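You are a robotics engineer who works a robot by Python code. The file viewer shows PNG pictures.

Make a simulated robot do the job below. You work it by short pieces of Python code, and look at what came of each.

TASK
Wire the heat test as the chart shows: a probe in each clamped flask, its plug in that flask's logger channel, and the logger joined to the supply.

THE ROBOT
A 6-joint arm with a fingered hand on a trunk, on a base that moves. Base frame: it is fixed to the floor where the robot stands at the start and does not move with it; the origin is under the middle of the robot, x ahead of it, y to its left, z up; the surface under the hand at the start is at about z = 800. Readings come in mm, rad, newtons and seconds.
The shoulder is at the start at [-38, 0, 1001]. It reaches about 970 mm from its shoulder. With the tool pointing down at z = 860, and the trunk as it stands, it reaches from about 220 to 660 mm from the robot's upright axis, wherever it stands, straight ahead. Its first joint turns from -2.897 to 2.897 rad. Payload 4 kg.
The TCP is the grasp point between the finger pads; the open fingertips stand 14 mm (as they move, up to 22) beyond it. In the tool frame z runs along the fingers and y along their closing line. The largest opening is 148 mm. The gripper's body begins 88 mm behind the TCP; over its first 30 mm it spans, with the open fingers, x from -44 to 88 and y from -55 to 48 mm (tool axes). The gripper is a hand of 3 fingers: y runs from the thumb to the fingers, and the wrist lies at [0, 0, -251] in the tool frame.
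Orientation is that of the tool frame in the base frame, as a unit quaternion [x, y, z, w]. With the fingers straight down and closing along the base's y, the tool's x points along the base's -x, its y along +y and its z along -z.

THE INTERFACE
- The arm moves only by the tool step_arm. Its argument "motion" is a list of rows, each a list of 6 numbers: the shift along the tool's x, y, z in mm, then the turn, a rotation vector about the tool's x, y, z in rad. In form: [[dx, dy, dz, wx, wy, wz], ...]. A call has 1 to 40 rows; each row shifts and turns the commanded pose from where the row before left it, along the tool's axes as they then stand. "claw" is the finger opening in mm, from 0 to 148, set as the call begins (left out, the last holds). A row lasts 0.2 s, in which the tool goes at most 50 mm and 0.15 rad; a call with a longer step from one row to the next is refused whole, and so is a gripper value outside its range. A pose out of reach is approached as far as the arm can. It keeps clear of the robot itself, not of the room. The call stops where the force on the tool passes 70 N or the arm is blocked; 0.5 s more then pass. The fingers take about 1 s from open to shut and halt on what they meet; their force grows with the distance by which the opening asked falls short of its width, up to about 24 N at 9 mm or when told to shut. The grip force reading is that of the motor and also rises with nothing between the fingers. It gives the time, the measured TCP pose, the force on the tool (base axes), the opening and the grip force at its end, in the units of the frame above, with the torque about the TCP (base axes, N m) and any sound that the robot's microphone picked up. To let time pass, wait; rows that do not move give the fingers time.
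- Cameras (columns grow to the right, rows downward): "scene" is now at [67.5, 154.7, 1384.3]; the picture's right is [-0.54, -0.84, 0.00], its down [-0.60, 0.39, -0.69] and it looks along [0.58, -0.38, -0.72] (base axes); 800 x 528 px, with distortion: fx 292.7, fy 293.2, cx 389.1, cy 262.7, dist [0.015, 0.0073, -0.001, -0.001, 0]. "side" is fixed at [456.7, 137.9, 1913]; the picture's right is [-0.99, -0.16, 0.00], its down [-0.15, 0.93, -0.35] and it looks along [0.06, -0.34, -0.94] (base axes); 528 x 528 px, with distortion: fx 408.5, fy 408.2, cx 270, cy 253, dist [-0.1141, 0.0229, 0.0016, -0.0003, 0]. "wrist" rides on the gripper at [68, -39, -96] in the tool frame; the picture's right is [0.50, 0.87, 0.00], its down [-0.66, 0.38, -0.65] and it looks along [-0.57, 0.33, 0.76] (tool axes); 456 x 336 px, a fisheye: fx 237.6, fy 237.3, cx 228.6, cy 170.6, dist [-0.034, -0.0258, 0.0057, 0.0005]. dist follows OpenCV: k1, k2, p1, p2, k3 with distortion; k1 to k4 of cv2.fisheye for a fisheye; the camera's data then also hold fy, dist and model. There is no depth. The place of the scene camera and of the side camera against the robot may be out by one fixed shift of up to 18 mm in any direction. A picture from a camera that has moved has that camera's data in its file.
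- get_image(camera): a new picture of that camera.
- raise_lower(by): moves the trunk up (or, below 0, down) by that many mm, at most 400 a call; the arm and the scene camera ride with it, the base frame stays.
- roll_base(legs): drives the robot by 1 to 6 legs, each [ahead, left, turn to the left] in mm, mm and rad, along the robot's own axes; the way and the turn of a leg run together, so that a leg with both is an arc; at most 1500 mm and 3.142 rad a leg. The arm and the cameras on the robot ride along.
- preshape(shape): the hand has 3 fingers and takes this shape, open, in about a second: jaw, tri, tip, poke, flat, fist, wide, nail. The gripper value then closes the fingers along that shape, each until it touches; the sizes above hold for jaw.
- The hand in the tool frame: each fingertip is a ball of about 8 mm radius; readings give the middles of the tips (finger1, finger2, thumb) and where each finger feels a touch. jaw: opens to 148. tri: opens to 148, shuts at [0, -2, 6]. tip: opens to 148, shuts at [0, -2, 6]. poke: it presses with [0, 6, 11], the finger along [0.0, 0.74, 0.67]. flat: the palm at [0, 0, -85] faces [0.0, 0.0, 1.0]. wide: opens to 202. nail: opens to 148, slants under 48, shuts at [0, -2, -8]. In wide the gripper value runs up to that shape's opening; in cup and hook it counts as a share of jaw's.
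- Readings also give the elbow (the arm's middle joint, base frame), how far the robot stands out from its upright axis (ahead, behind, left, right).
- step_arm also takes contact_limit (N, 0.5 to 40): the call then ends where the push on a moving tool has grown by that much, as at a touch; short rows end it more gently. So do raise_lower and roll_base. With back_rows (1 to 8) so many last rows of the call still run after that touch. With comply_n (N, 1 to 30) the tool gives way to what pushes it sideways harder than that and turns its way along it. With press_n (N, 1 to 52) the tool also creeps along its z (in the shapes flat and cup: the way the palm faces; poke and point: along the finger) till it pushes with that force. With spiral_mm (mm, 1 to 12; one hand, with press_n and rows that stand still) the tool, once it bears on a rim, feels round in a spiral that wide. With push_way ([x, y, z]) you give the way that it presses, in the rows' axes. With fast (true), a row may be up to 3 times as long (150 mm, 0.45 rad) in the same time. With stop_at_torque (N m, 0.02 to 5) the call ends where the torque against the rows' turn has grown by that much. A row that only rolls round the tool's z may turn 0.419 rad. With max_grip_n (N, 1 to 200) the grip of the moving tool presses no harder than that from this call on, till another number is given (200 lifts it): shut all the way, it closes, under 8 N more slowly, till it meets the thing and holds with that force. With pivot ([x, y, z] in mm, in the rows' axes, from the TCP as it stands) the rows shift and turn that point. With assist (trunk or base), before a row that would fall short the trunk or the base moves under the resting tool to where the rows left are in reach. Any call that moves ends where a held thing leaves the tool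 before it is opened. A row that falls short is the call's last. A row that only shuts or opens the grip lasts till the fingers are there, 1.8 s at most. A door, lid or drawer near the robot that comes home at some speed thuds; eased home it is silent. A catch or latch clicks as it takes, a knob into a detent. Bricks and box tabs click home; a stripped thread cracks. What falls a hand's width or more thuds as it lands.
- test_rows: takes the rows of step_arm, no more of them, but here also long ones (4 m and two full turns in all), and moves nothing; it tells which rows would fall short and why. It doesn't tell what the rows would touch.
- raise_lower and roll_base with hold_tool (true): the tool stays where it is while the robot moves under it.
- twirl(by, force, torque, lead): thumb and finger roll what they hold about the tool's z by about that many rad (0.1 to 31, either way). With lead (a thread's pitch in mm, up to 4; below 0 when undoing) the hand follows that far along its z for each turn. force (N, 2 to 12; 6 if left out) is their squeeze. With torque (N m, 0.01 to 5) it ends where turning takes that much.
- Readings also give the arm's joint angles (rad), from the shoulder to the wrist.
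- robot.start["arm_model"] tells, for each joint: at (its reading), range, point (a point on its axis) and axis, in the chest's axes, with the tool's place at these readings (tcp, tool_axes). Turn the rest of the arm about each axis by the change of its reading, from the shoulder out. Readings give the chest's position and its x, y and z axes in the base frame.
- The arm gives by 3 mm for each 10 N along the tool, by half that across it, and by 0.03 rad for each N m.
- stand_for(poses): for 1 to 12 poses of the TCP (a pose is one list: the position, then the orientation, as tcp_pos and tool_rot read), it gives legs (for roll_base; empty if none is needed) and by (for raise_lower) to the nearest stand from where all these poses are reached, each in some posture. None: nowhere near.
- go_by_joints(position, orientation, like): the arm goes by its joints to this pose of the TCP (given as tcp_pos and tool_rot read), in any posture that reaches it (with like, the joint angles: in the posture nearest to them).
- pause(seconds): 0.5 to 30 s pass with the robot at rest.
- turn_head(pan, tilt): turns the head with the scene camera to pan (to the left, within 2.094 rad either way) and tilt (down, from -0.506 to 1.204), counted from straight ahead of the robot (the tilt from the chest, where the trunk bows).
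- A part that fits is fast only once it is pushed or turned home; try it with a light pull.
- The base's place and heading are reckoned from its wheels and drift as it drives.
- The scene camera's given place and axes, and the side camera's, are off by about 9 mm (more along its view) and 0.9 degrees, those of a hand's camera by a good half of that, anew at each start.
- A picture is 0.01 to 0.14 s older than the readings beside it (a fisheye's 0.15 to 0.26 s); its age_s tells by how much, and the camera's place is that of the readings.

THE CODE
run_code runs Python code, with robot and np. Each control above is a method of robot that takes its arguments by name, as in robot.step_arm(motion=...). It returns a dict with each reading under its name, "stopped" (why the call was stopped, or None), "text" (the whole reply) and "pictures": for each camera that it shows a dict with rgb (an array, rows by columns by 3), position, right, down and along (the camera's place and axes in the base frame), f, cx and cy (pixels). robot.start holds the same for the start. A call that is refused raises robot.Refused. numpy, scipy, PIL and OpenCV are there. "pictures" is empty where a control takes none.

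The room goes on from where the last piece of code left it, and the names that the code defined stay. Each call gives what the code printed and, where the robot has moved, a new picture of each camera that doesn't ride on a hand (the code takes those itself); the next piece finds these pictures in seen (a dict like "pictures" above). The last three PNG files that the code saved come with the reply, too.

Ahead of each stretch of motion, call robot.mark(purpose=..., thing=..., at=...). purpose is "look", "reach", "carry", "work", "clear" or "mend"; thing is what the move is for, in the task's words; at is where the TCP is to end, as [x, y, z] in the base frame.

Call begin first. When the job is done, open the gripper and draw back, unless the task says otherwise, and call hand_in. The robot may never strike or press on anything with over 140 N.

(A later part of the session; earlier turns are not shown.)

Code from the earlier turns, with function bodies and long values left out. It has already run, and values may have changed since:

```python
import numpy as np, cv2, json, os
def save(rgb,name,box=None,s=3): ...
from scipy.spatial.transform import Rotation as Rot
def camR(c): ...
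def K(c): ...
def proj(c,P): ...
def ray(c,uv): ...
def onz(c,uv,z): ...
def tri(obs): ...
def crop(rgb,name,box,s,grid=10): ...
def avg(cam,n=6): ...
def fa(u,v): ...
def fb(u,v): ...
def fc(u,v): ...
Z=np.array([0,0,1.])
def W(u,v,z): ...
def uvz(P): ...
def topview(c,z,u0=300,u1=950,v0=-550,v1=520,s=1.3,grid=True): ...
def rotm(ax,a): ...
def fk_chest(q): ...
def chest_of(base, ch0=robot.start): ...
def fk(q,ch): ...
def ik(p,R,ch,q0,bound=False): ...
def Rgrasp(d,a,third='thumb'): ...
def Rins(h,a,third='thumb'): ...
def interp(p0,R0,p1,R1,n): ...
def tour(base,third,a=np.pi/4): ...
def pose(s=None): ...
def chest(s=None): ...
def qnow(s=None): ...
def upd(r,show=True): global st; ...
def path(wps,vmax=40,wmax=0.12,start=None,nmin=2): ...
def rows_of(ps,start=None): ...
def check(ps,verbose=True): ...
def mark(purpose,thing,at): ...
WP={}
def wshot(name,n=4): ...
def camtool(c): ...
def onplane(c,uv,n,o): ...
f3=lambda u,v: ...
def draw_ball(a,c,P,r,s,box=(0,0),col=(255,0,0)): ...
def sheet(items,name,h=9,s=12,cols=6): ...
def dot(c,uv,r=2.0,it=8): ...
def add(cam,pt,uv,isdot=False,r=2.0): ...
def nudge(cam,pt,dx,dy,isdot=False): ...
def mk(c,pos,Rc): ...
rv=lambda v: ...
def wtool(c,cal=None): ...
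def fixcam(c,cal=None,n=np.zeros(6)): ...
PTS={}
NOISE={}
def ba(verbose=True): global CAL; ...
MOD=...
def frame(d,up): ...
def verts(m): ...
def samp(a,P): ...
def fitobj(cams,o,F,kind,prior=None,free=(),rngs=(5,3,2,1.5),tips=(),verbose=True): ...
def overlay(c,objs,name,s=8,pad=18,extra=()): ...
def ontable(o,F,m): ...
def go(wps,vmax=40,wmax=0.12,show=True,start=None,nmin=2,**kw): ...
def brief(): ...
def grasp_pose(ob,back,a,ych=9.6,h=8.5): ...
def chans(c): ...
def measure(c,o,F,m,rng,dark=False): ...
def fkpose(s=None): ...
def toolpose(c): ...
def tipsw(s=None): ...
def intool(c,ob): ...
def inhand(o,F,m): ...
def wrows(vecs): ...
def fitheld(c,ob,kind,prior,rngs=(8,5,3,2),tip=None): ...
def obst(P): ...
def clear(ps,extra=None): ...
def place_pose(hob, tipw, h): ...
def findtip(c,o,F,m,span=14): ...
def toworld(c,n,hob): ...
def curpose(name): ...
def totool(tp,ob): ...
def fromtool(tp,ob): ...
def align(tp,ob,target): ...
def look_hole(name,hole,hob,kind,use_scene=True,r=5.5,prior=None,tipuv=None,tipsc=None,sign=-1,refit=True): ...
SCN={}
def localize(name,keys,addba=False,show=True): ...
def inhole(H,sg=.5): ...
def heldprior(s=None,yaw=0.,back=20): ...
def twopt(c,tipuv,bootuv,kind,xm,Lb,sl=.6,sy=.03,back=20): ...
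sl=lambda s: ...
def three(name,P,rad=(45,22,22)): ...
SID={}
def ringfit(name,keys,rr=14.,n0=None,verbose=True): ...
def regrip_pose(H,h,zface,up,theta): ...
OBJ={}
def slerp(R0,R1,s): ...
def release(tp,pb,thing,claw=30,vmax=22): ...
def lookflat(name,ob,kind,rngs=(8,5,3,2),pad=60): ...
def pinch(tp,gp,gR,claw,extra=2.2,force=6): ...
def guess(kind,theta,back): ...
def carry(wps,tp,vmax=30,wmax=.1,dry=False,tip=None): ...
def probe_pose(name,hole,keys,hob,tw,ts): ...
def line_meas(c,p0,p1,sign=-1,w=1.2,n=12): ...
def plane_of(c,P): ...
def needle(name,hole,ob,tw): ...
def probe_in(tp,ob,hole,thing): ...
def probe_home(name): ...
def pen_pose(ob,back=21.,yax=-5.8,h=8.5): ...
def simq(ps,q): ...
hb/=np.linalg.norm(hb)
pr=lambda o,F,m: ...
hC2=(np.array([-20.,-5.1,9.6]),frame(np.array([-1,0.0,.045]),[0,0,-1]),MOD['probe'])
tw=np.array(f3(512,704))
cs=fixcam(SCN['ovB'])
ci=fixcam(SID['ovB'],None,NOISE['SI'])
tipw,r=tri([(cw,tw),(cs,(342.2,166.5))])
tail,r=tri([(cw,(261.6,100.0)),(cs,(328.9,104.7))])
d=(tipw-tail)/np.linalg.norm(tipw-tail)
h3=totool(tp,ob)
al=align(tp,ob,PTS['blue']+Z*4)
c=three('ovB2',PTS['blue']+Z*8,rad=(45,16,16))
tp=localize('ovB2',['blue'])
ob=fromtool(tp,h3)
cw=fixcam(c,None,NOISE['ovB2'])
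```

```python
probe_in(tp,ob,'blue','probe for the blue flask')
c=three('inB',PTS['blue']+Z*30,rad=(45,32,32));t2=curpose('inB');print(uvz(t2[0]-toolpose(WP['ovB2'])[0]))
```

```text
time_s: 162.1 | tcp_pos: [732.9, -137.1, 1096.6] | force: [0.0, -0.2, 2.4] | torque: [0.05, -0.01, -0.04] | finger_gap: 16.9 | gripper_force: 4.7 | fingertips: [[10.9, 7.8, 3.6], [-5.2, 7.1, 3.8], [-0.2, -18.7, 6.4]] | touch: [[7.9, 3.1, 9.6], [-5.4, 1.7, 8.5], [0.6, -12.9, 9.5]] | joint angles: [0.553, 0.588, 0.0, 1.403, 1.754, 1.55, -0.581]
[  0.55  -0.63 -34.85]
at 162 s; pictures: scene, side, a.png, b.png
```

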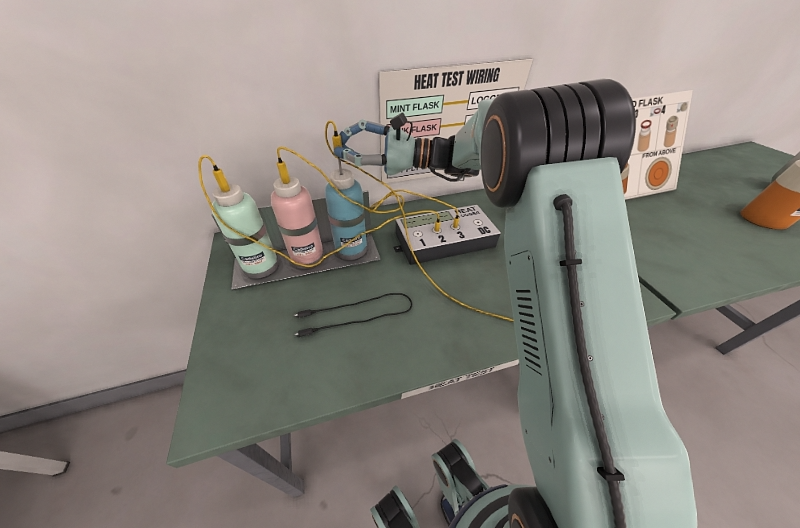

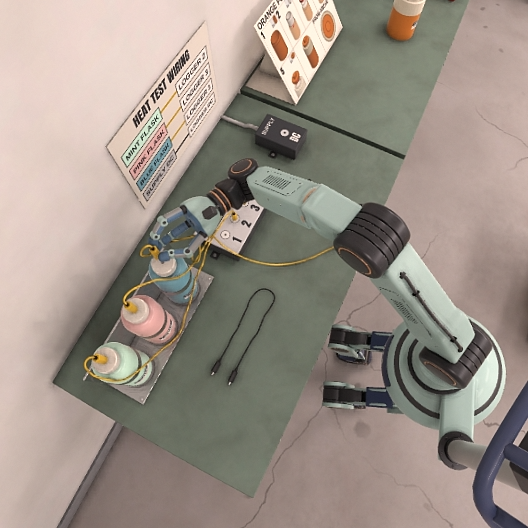

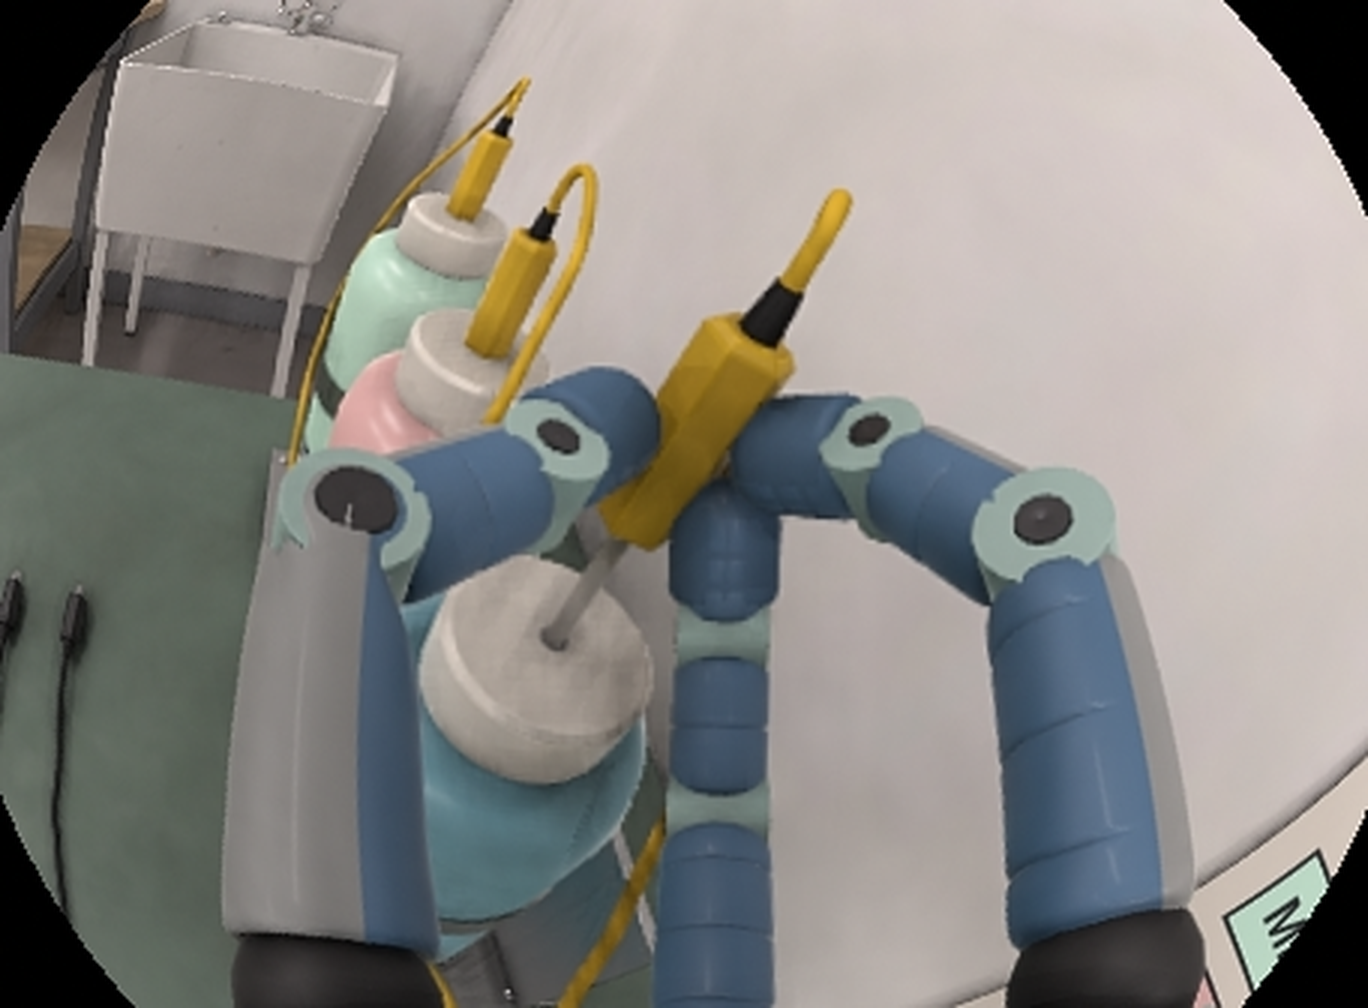

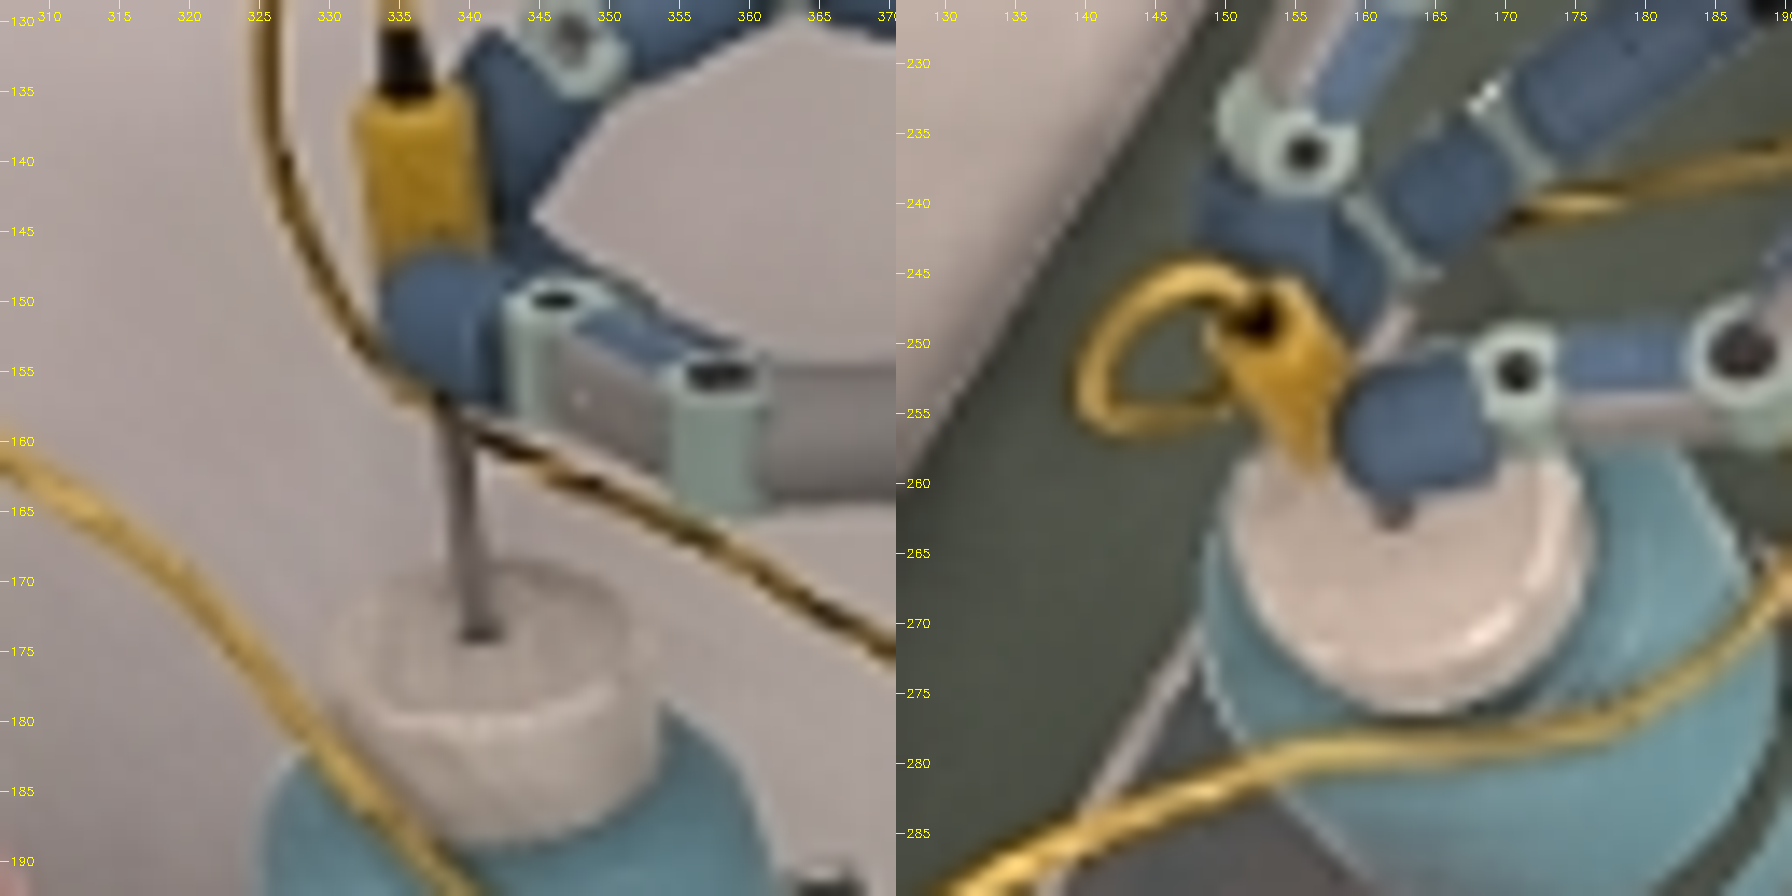

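```python
cs=fixcam(SCN['inB']);ci=fixcam(SID['inB'],None,NOISE['SI'])
sp=np.array([(325.5,137),(327.5,146),(330,151),(333,154.5),(341,159.5),(348,163),(356,166.5),(363,171),(370,175),(378,180)])
from scipy.interpolate import interp1d
fs=interp1d(np.arange(len(sp)),sp,axis=0);S=fs(np.linspace(0,len(sp)-1,200))
for q in [(143,256),(147,255.6),(150,255),(171,241),(176,240),(182,238.5),(190,236.5)]:
    best=min(((np.abs(np.concatenate(tri([(cs,s),(ci,q)])[1])).sum(),i) for i,s in enumerate(S[::3])));P,r=tri([(cs,S[::3][best[1]]),(ci,q)]);print(q,S[::3][best[1]],uvz(P-PTS['blue']),round(best[0],1))
tp=localize('inB',['blue'])
pg,Rg=regrip_pose(PTS['blue'],hb,39.5,28,36);Rg=Rg@rotm([0,0,1],2*np.pi/3)
print(Rg.T@Z,uvz(pg-tp[0]));pp=path([(pg,Rg)],8,.09,start=tp);check(pp);clear(pp)
print([np.round(R.T@(PTS['blue']+Z*64-p),1) for p,R in pp])
```

```text
(143, 256) [325.77 138.22] [12.27 19.97 76.  ] 0.0
(147, 255.6) [333.96 155.1 ] [24.62  7.63 32.53] 0.3
(150, 255) [336.14 156.46] [20.02  3.49 31.09] 0.0
(171, 241) [364.34 171.76] [ 12.49 -55.34 -10.34] 0.4
(176, 240) [368.14 173.93] [  4.12 -62.75 -12.38] 0.0
(182, 238.5) [373.3  177.06] [ -4.75 -73.04 -17.  ] 0.3
(190, 236.5) [377.64 179.77] [-19.24 -82.59 -16.45] 3.6
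loc [ 0.05 -0.98 -0.46 -0.08 -0.   -0.01] res [0.  0.1]
[ 0.51 -0.29 -0.81] [-0.85  9.08 12.73]
rows 15 qend [0.39 0.53 0.83 0.68 1.44 0.77] err 0.000 margin [2.31 1.47 0.79 1.11 0.46 2.23] min|q5| 1.25 maxdq [0.02 0.03 0.09 0.1  0.05 0.12]
clear {'palm': (53, 'blue', 0), 'cuff': (119, 'blue', 0), 'wrist': (171, 'blue', 0), 'cam': (140, 'blue', 0), 'k1': (93, 'blue', 0), 'k2': (22, 'blue', 0), 'kt': (60, 'blue', 0)}
[array([ 4.2, -4.1, 11.2]), array([ 4. , -4.1, 10.5]), array([ 3.6, -4. ,  9.6]), array([ 3.1, -3.9,  8.8]), array([ 2.5, -3.7,  8.2]), array([ 2. , -3.4,  7.7]), array([ 1.4, -3.1,  7.3]), array([ 0.8, -2.6,  7. ]), array([ 0.2, -2.2,  6.9]), array([-0.3, -1.6,  6.9]), array([-0.8, -1. ,  7.1]), array([-1.2, -0.4,  7.4]), array([-1.5,  0.2,  7.8]), array([-1.7,  0.8,  8.1]), array([-1.8,  1. ,  8.3])]
at 162 s; pictures: none, as the robot has not moved
```

```python
mark('reach','probe for the blue flask',pg)
wps=[(tp[0]+(pg-tp[0])*.35+hb*3.5+Z*2,slerp(tp[1],Rg,.4)),(pg,Rg)]
pp=[(tp[0]+hb*.5,tp[1]),(tp[0]+hb*1.2+Z*.5,tp[1])];pp+=path(wps,8,.1,start=pp[-1])
upd(robot.step_arm(motion=rows_of(pp,tp),claw=44),False);brief()
c=three('rgB',PTS['blue']+Z*50,rad=(45,32,32));tp=localize('rgB',['blue']) if False else curpose('rgB')
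cw=fixcam(c);print(uvz(tp[0]-pg))
overlay(cw,[(PTS['blue']+Z*39.5,frame(-Z,hb),MOD['probe'])],'a.png',s=6,pad=60,extra=[PTS['blue']])
```

```text
time_s: 166.1 | tcp_pos: [732.5, -129.1, 1107.3] | force: [-0.4, -0.1, -0.2] | torque: [0.0, 0.01, 0.0] | finger_gap: 44.7 | gripper_force: 0.1 | fingertips: [[25.9, 15.3, 6.5], [-26.4, 15.2, 5.4], [0.6, -29.5, 5.2]] | joint angles: [0.393, 0.506, 0.0, 0.857, 0.679, 1.426, 0.759]
[-1.68  0.16  0.1 ]
at 166 s; pictures: scene, side, b.png, a.png
```

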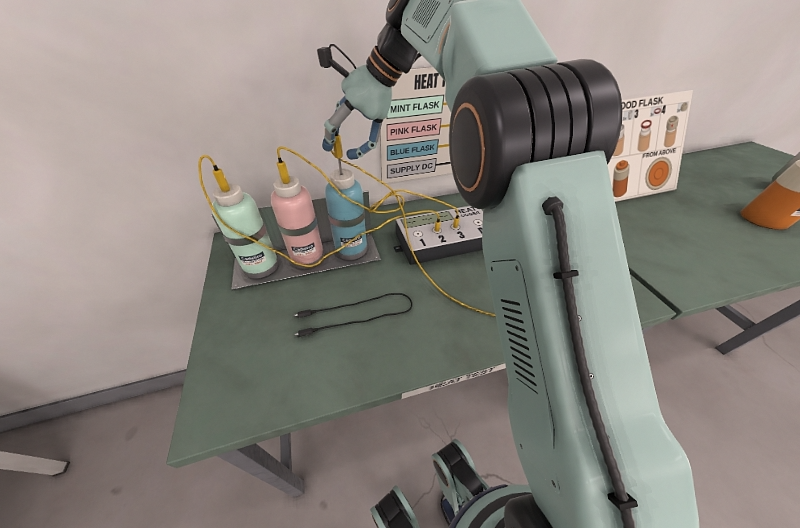

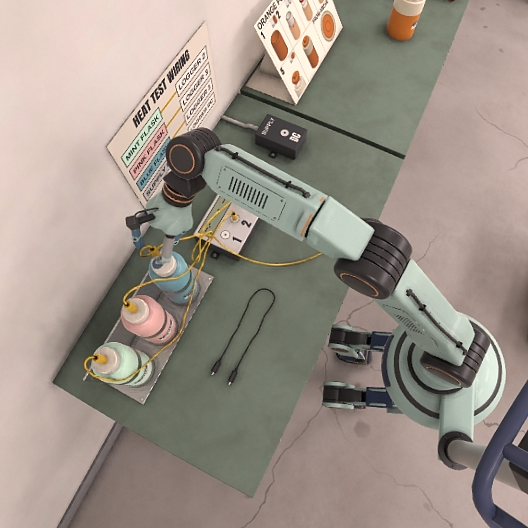

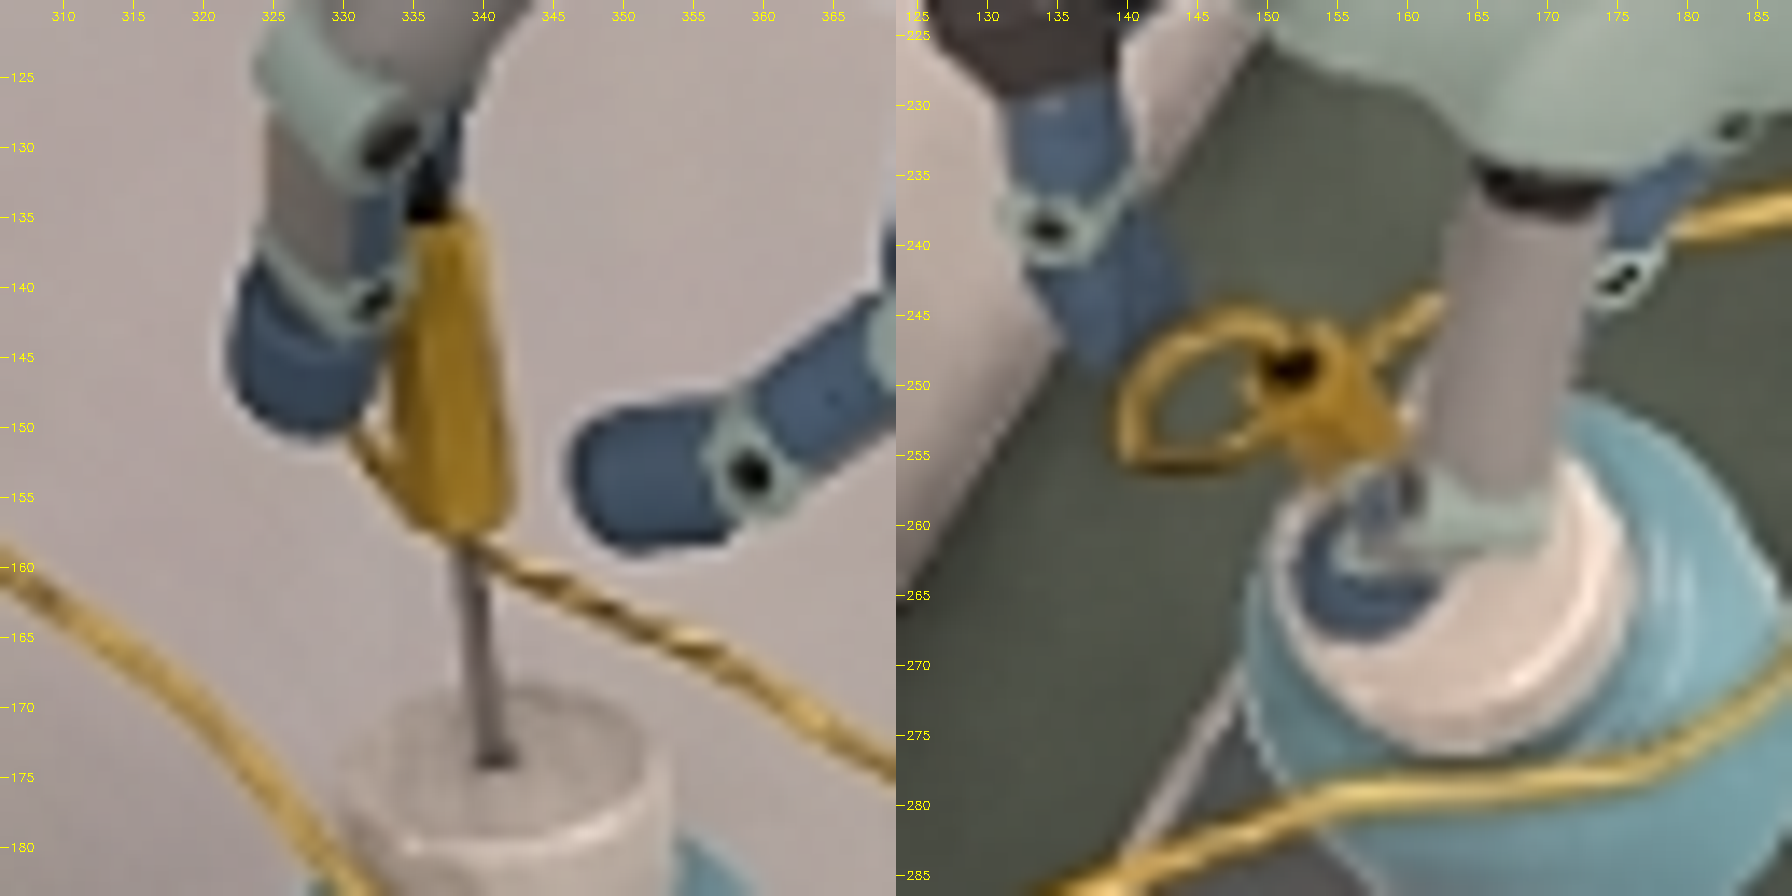

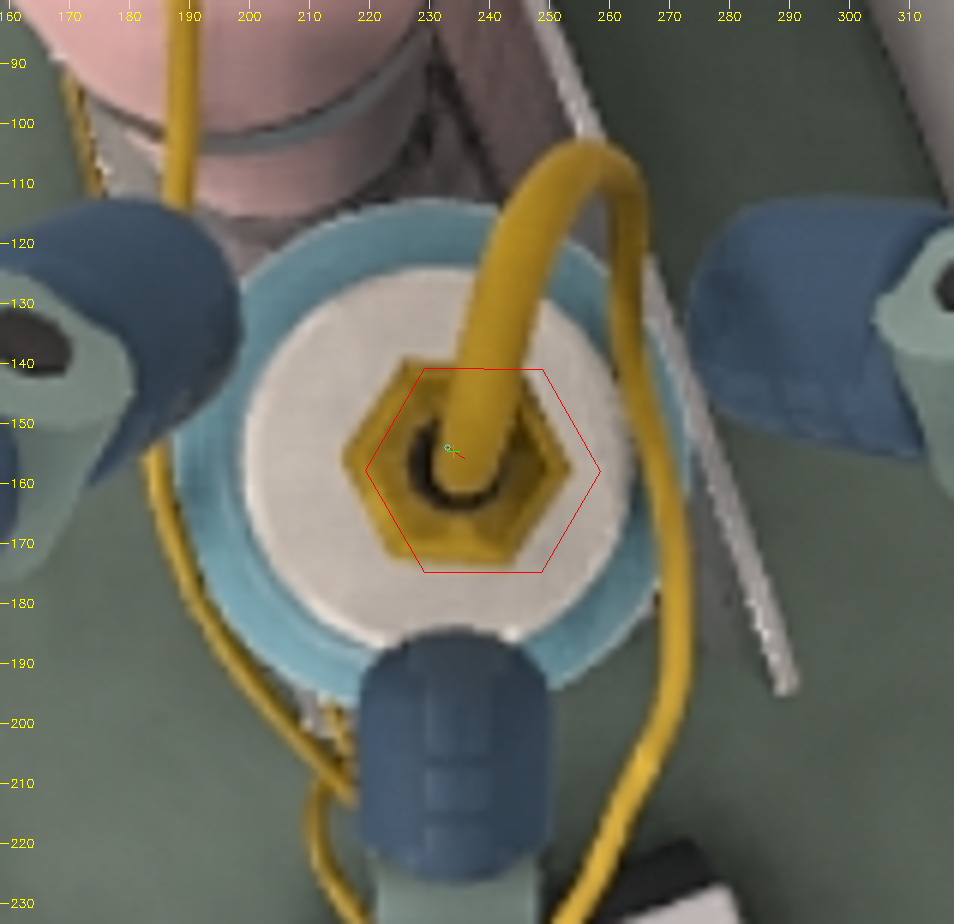

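```python
mark('work','probe for the blue flask',pg-Z*39.5)
upd(robot.step_arm(motion=[[0]*6]*4,claw=0,max_grip_n=18),False);brief();z0=pose()[0]
upd(robot.step_arm(motion=wrows([-Z*2,-Z*3]+[-Z*4.5]*7+[-Z*3,-Z*2.5,-Z*2,-Z*2,-Z*2,-Z*1.5]),contact_limit=13),False);brief()
c=three('hmB',PTS['blue']+Z*30,rad=(45,32,32));print(toolpose(c)[0]-z0)
```

```text
time_s: 168.4 | tcp_pos: [732.4, -128.0, 1107.6] | force: [-0.7, -0.8, 0.5] | mean force: [-0.42, -0.2, 0.12] | torque: [-0.14, 0.14, -0.01] | finger_gap: 15.0 | gripper_force: 14.7 | fingertips: [[12.7, 7.0, 5.0], [-13.3, 9.5, 6.9], [-0.5, -13.5, 5.9]] | touch: [[8.7, 5.3, 3.2], [-10.9, 8.0, 14.0], [0.4, -8.9, 4.1]] | joint angles: [0.393, 0.508, 0.0, 0.853, 0.674, 1.428, 0.761]
time_s: 172.2 | tcp_pos: [731.6, -128.0, 1065.9] | force: [-2.9, 1.0, 3.6] | torque: [-0.2, 0.16, 0.01] | finger_gap: 15.0 | gripper_force: 18.1 | fingertips: [[12.3, 8.1, 5.4], [-12.6, 9.5, 5.0], [0.3, -13.1, 5.0]] | touch: [[9.7, 6.3, 4.4], [-11.0, 7.7, 13.9], [-0.6, -7.9, 4.0]] | joint angles: [0.384, 0.496, 0.0, 0.993, 0.682, 1.325, 0.684] | heard: snap | stopped in row 15: the force on the tool changed by as much as was asked; the commanded pose now lies on the row's line, as far along as the tool got
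[ -0.39  -0.63 -41.62]
at 172 s; pictures: scene, side, a.png, b.png
```

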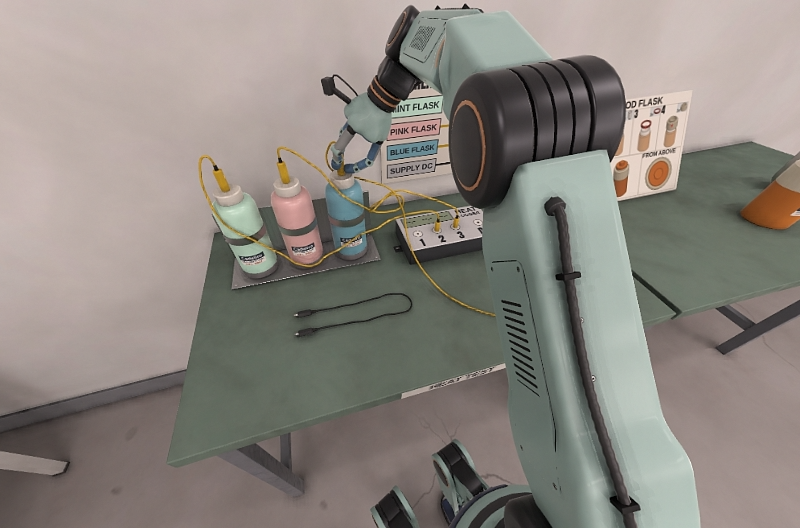

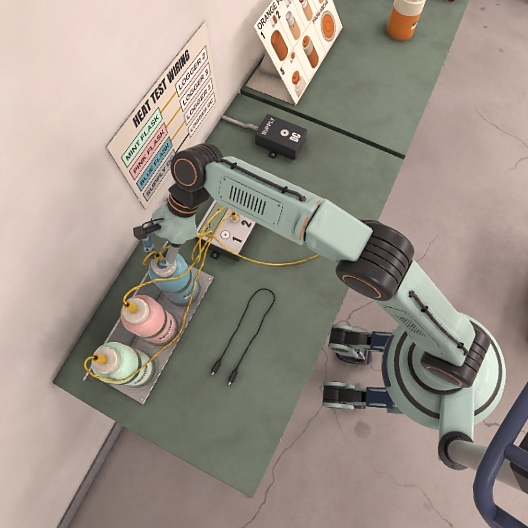

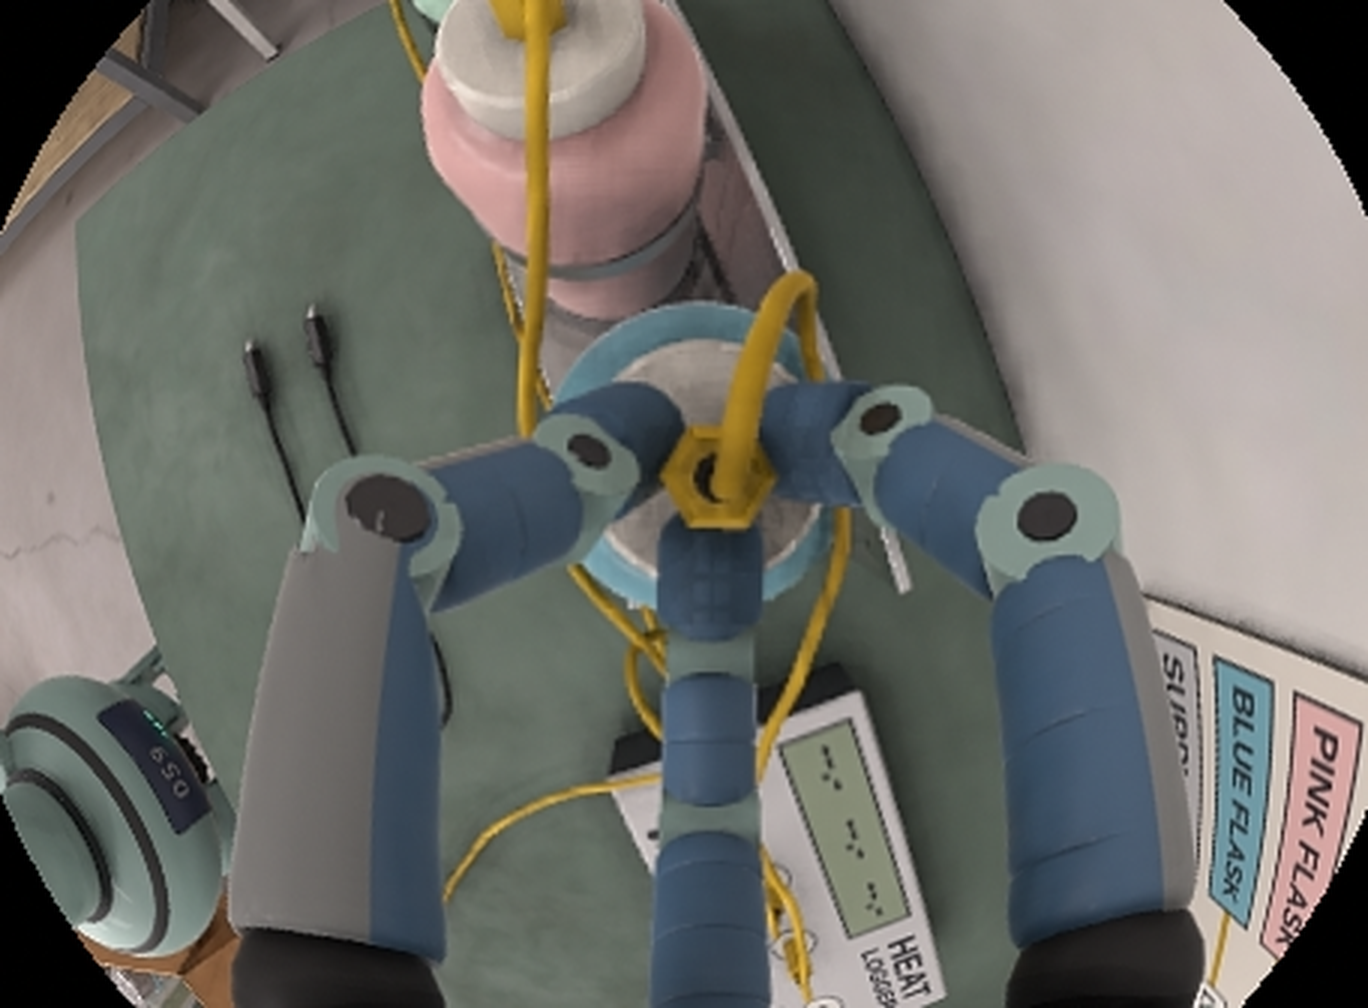

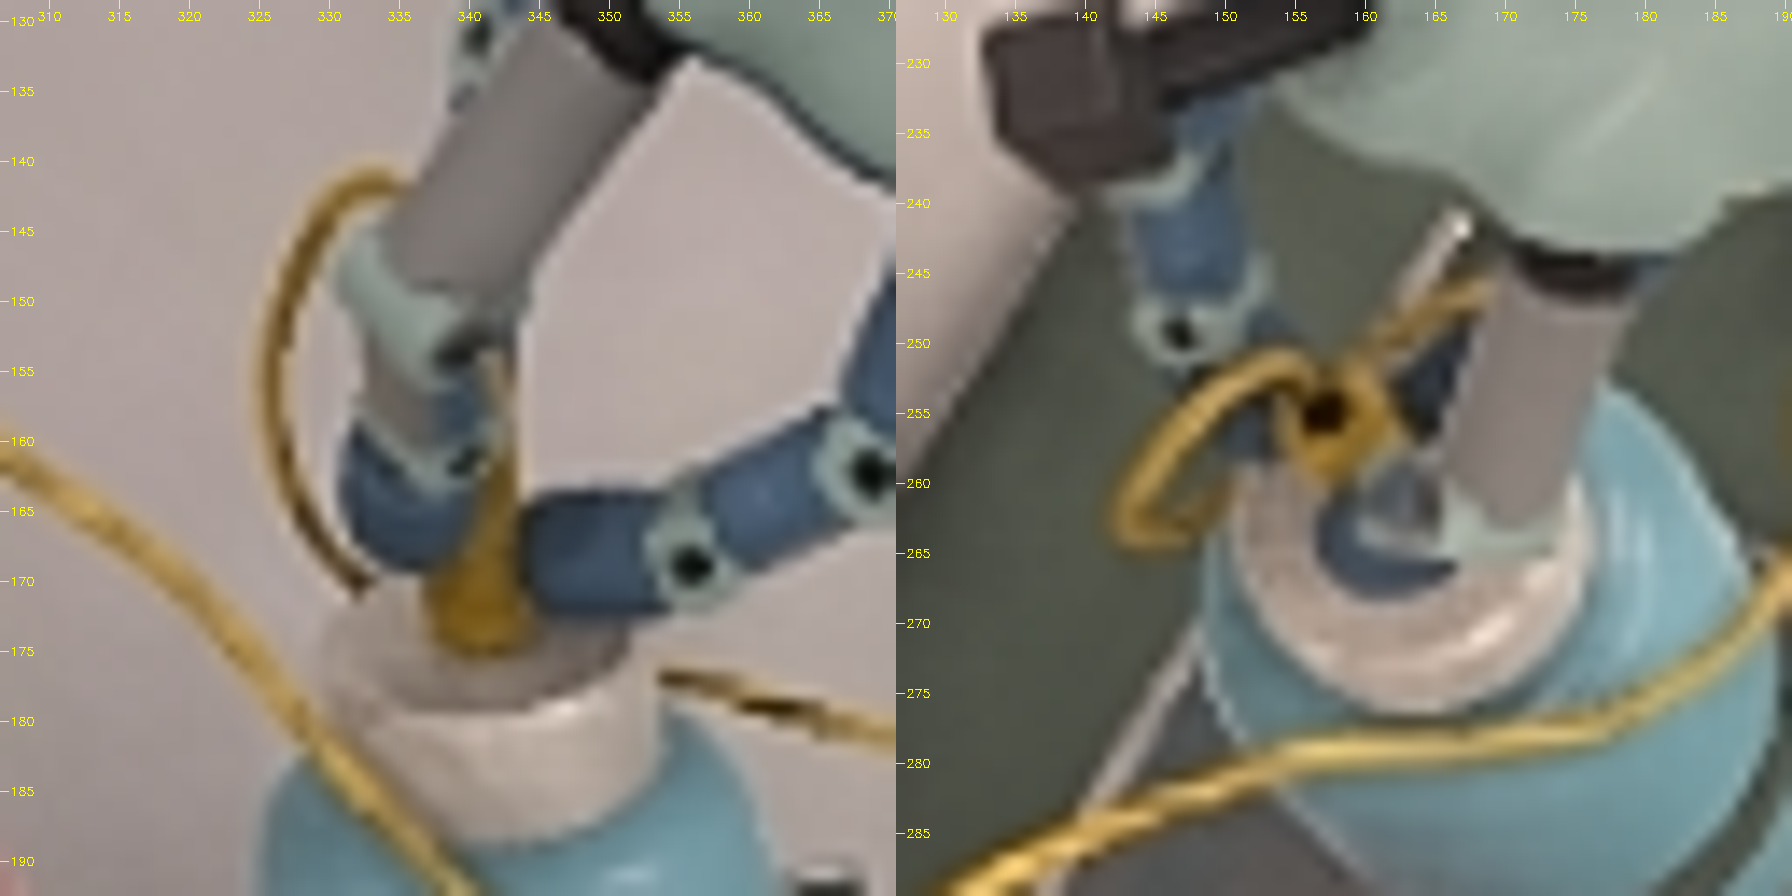

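```python
crop(SCN['hmB']['rgb'],'a.png',(340,160,500,320),7)
crop(SID['ovB2']['rgb'],'b.png',(165,180,275,290),10)
crop(SCN['ovB2']['rgb'],'c.png',(350,170,470,270),10)
```

```text
at 172 s; pictures: a.png, b.png, c.png
```

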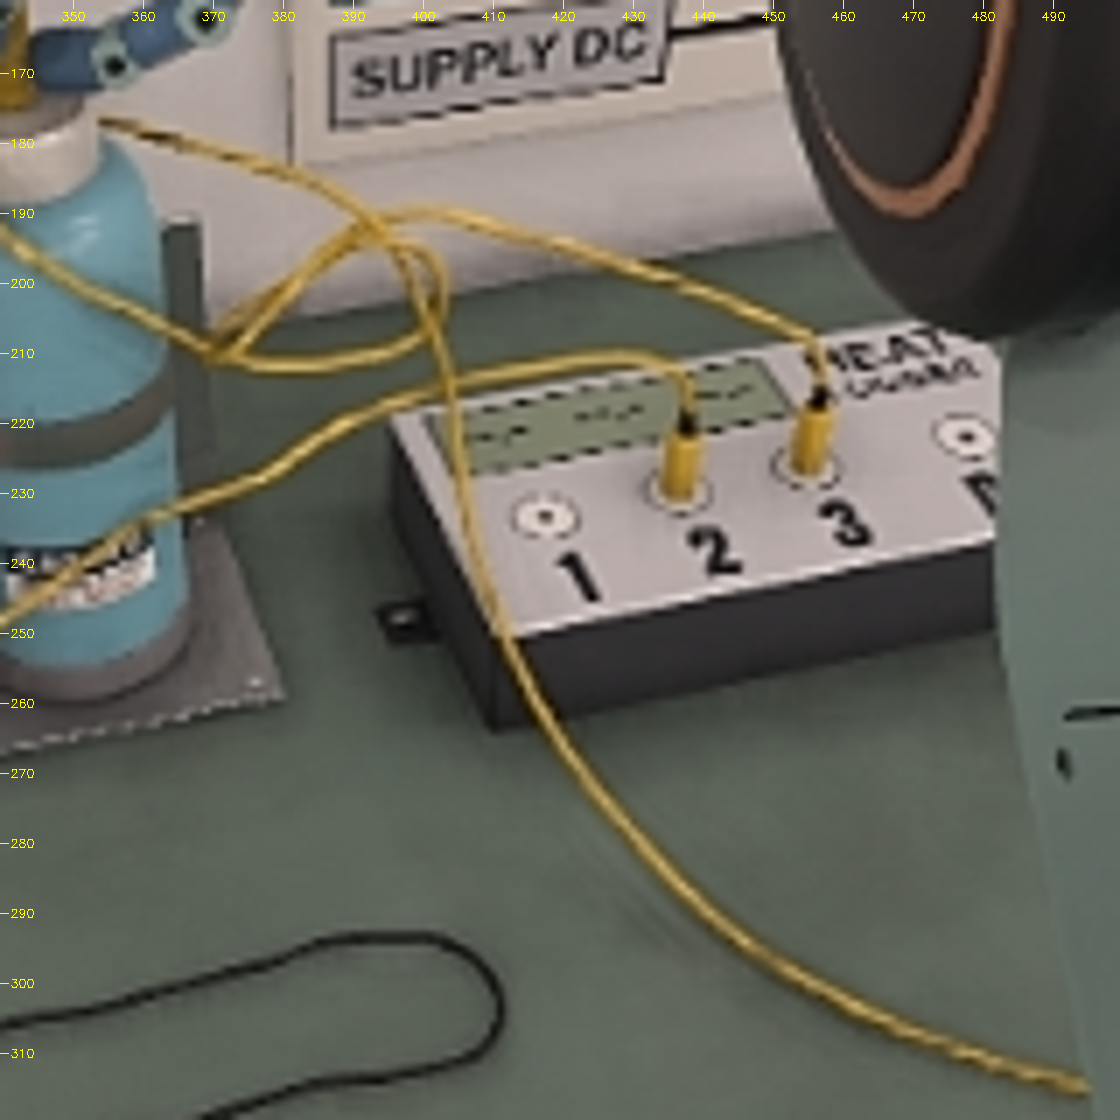

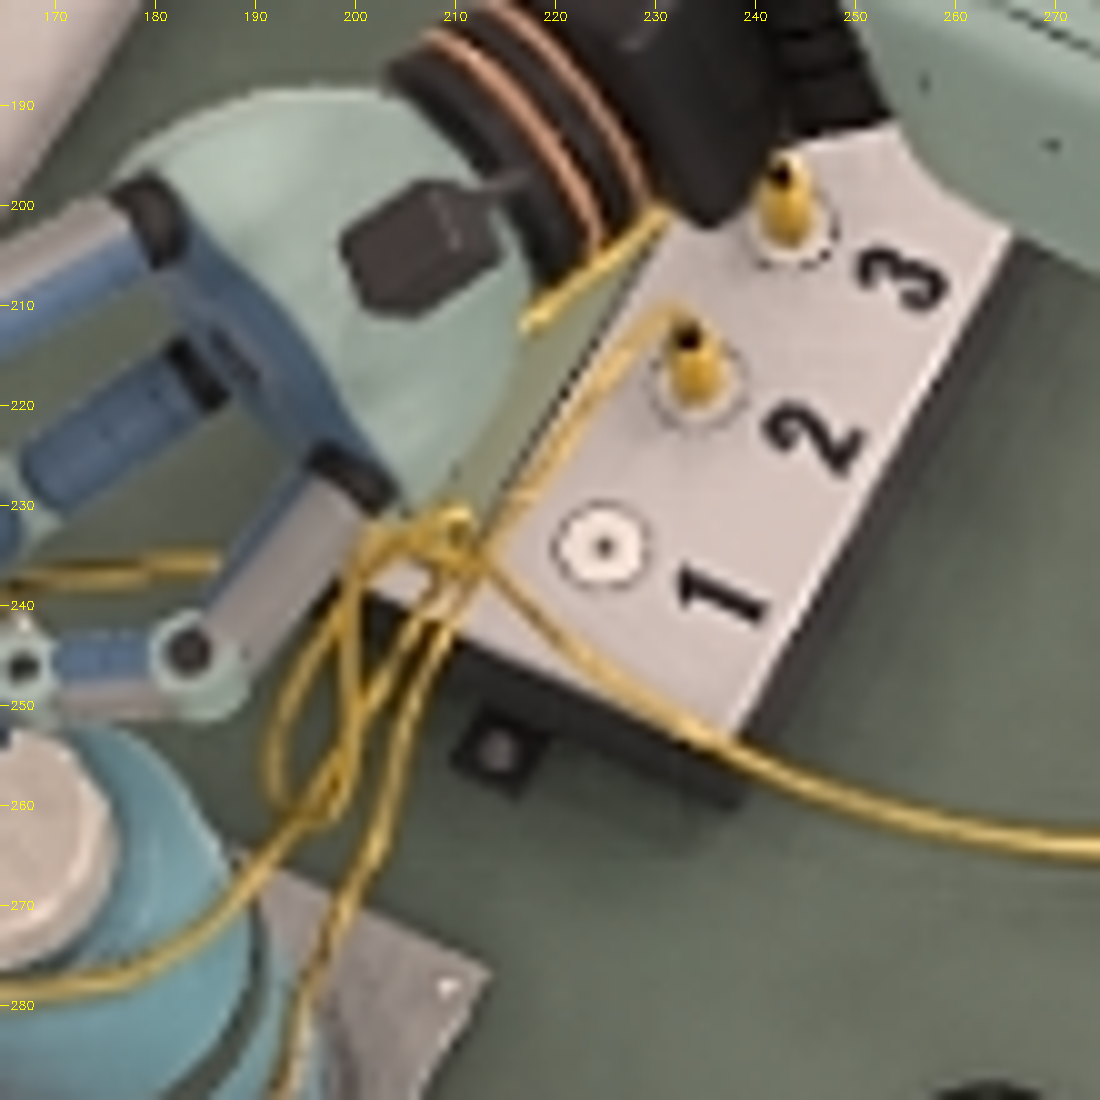

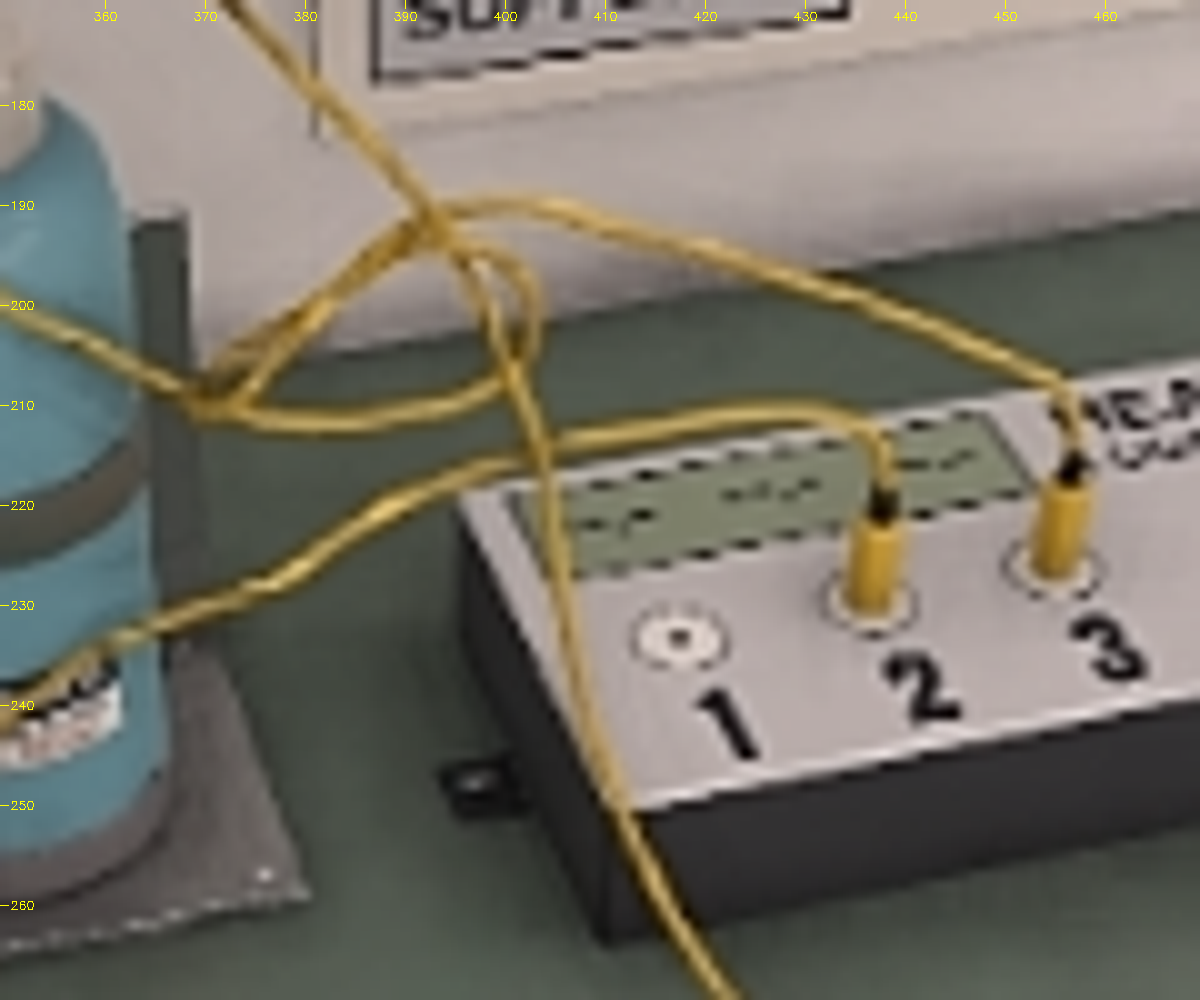

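```python
cs=fixcam(SCN['ovB2']);ci=fixcam(SID['ovB2'],None,NOISE['SI'])
def curve3(sp,qs,cs,ci):
    sp=np.array(sp,float);S=interp1d(np.arange(len(sp)),sp,axis=0)(np.linspace(0,len(sp)-1,90));out=[]
    for q in qs:
        rq=ray(ci,q);best=None
        for s in S:
            rs=ray(cs,s);n=np.cross(rq,rs);dd=abs((cs['position']-ci['position'])@n)/np.linalg.norm(n)
            if best is None or dd<best[0]:best=(dd,s)
        P,r=tri([(cs,best[1]),(ci,q)]);out.append(P);print(q,uvz(P).round(0),round(best[0],1))
    return np.array(out)
print('A');cA=curve3([(437.5,214),(432,210.8),(420,211.5),(405,214),(395,217),(385,222),(378,227),(365,232),(355,237)],[(229,213),(224,219),(218,227),(210,241),(205,252),(201,266)],cs,ci)
print('C');cC=curve3([(392,190),(398,198),(402,209),(405,222),(407,235),(411,250),(417,262),(425,273),(437,287),(455,300),(475,309)],[(213,236),(219,242),(226,248),(236,254),(250,260),(262,263),(274,264)],cs,ci)
print('B');cB=curve3([(456,208),(440,200.5),(420,194),(405,190.5),(395,191)],[(230,201),(224,206),(217,212)],cs,ci)
print(uvz(tri([(cs,(401,200)),(ci,(210,232))])[0]))
cs0=fixcam(SCN['midC']);o=OBJ['Cplug'];P=onz(cs0,(540.5,319.5),806.5)
ci0=fixcam(SID['c0'],None,NOISE['SI'])
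oP=fitobj([cs0,ci0],W(398,-276,806.5),frame(W(-.15,-.99,0),Z),'plug',ontable,rngs=(4,3,2));print(uvz(oP[0]),uvz(oP[1][:,0]));overlay(cs0,[oP],'a.png',s=12)
for a in (55,50,45):
    gp,gR=grasp_pose(oP,20,a,8.2);q,e=ik(gp,gR,chest(),np.array([0,.2,2.2,0,.8,0.]));print(a,q,e,uvz(gp+gR@[0,0,-251]))
```

```text
A
(229, 213) [ 700. -118.  919.] 0.4
(224, 219) [703. -96. 922.] 0.2
(218, 227) [706. -68. 922.] 1.4
(210, 241) [707. -26. 919.] 0.2
(205, 252) [706.   4. 909.] 1.0
(201, 266) [700.  39. 898.] 0.3
C
(213, 236) [ 791. -122.  652.] 0.5
(219, 242) [696. -46. 878.] 0.0
(226, 248) [ 629.    6. 1036.] 0.4
(236, 254) [645. -42. 856.] 0.1
(250, 260) [605. -47. 844.] 0.2
(262, 263) [573. -55. 839.] 0.5
(274, 264) [545. -74. 817.] 0.1
B
(230, 201) [ 708. -142.  940.] 0.8
(224, 206) [ 711. -116.  953.] 0.5
(217, 212) [715. -90. 964.] 0.6
[702.68 -31.91 968.06]
plug n [12, 9] rms 0.82 o [ 298.67 -376.49  806.53] d [-48.9 -87.2   0. ] up [ 0. -0.  1.] {}
[ 397.59 -269.94  806.53] [-0.21 -0.98  0.  ]
55 [ 0.4   0.43  2.26 -1.25  0.94 -0.34] 7.806268239303997e-16 [444.14 -48.55 962.91]
50 [ 0.44  0.38  2.27 -1.21  0.86 -0.42] 1.1201194126417747e-15 [441.21 -62.49 980.3 ]
45 [ 0.49  0.34  2.28 -1.15  0.77 -0.52] 1.2098931032895964e-15 [437.98 -77.86 996.38]
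at 172 s; pictures: a.png
```

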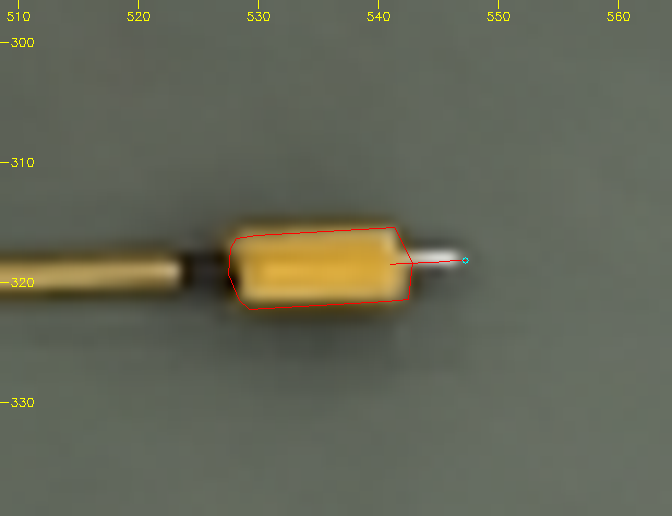

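```python
tp=curpose('hmB');p0,R0=tp
gp,gR=grasp_pose(oP,20,55,8.2)
pb=p0+Z*55+hb*55
wps=[(W(600,-60,1100),slerp(R0,gR,.3)),(W(470,-190,990),slerp(R0,gR,.75)),(gp+Z*60+W(8,25,0),gR)]
pp=path(wps,36,.12,start=(pb,R0));qs=check([(pb,R0)]+pp);clear(pp)
print(Rot.from_matrix(R0.T@gR).magnitude())
print(robot.test_rows(motion=rows_of([(pb,R0)]+pp+[(gp,gR)],tp))['text'])
```

```text
rows 25 qend [ 0.34  0.27  2.25 -1.1   1.04 -0.52] err 0.000 margin [ 2.29  1.53  0.32  1.76 -0.    2.24] min|q5| 1.04 maxdq [0.11 0.03 0.11 0.12 0.16 0.12]
clear {'palm': (86, 'table', 23), 'cuff': (134, 'table', 23), 'wrist': (162, 'table', 23), 'cam': (149, 'table', 23), 'k1': (71, 'table', 23), 'k2': (71, 'table', 23), 'kt': (130, 'table', 23)}
2.5576464922762217
every row is in reach
fingertips at the last pose, as now bent (base frame): [[301.0, -348.0, 803.0], [323.0, -360.0, 802.0], [306.0, -365.0, 820.0]]
at 172 s; pictures: scene, side
```

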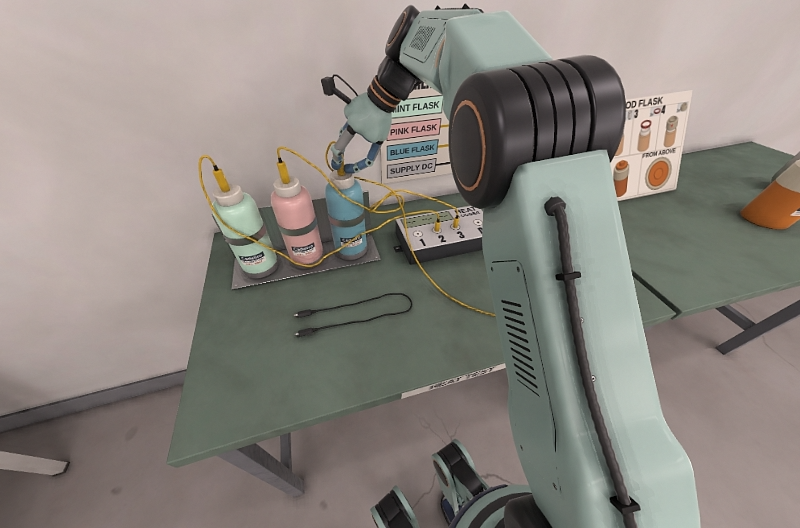

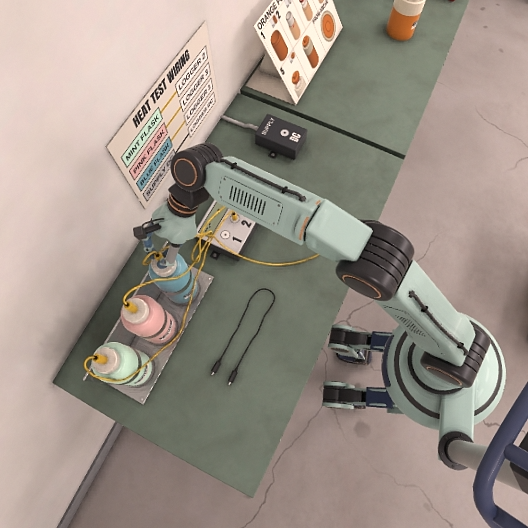

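```python
def jR(qa,qb,s): return fk(qa+(qb-qa)*s,chest())
qa,_=ik(pb,R0,chest(),qnow());pre=gp+Z*60+W(8,25,0);qb,_=ik(pre,gR,chest(),qs[-1])
for s in(0,.25,.5,.75,1):
    r=jR(qa,qb,s);print(s,uvz(r[0]),uvz(r[1][:,2]))
```

```text
0 [ 717.78   44.64 1120.98] [ 0.21  0.54 -0.82]
0.25 [644.83 -35.18 989.13] [-0.03  0.16 -0.99]
0.5 [ 546.82 -118.29  916.19] [-0.26 -0.24 -0.94]
0.75 [ 464.3  -187.29  890.33] [-0.31 -0.59 -0.75]
1 [ 409.84 -224.76  878.95] [-0.17 -0.8  -0.57]
at 172 s; pictures: none, as the robot has not moved
```

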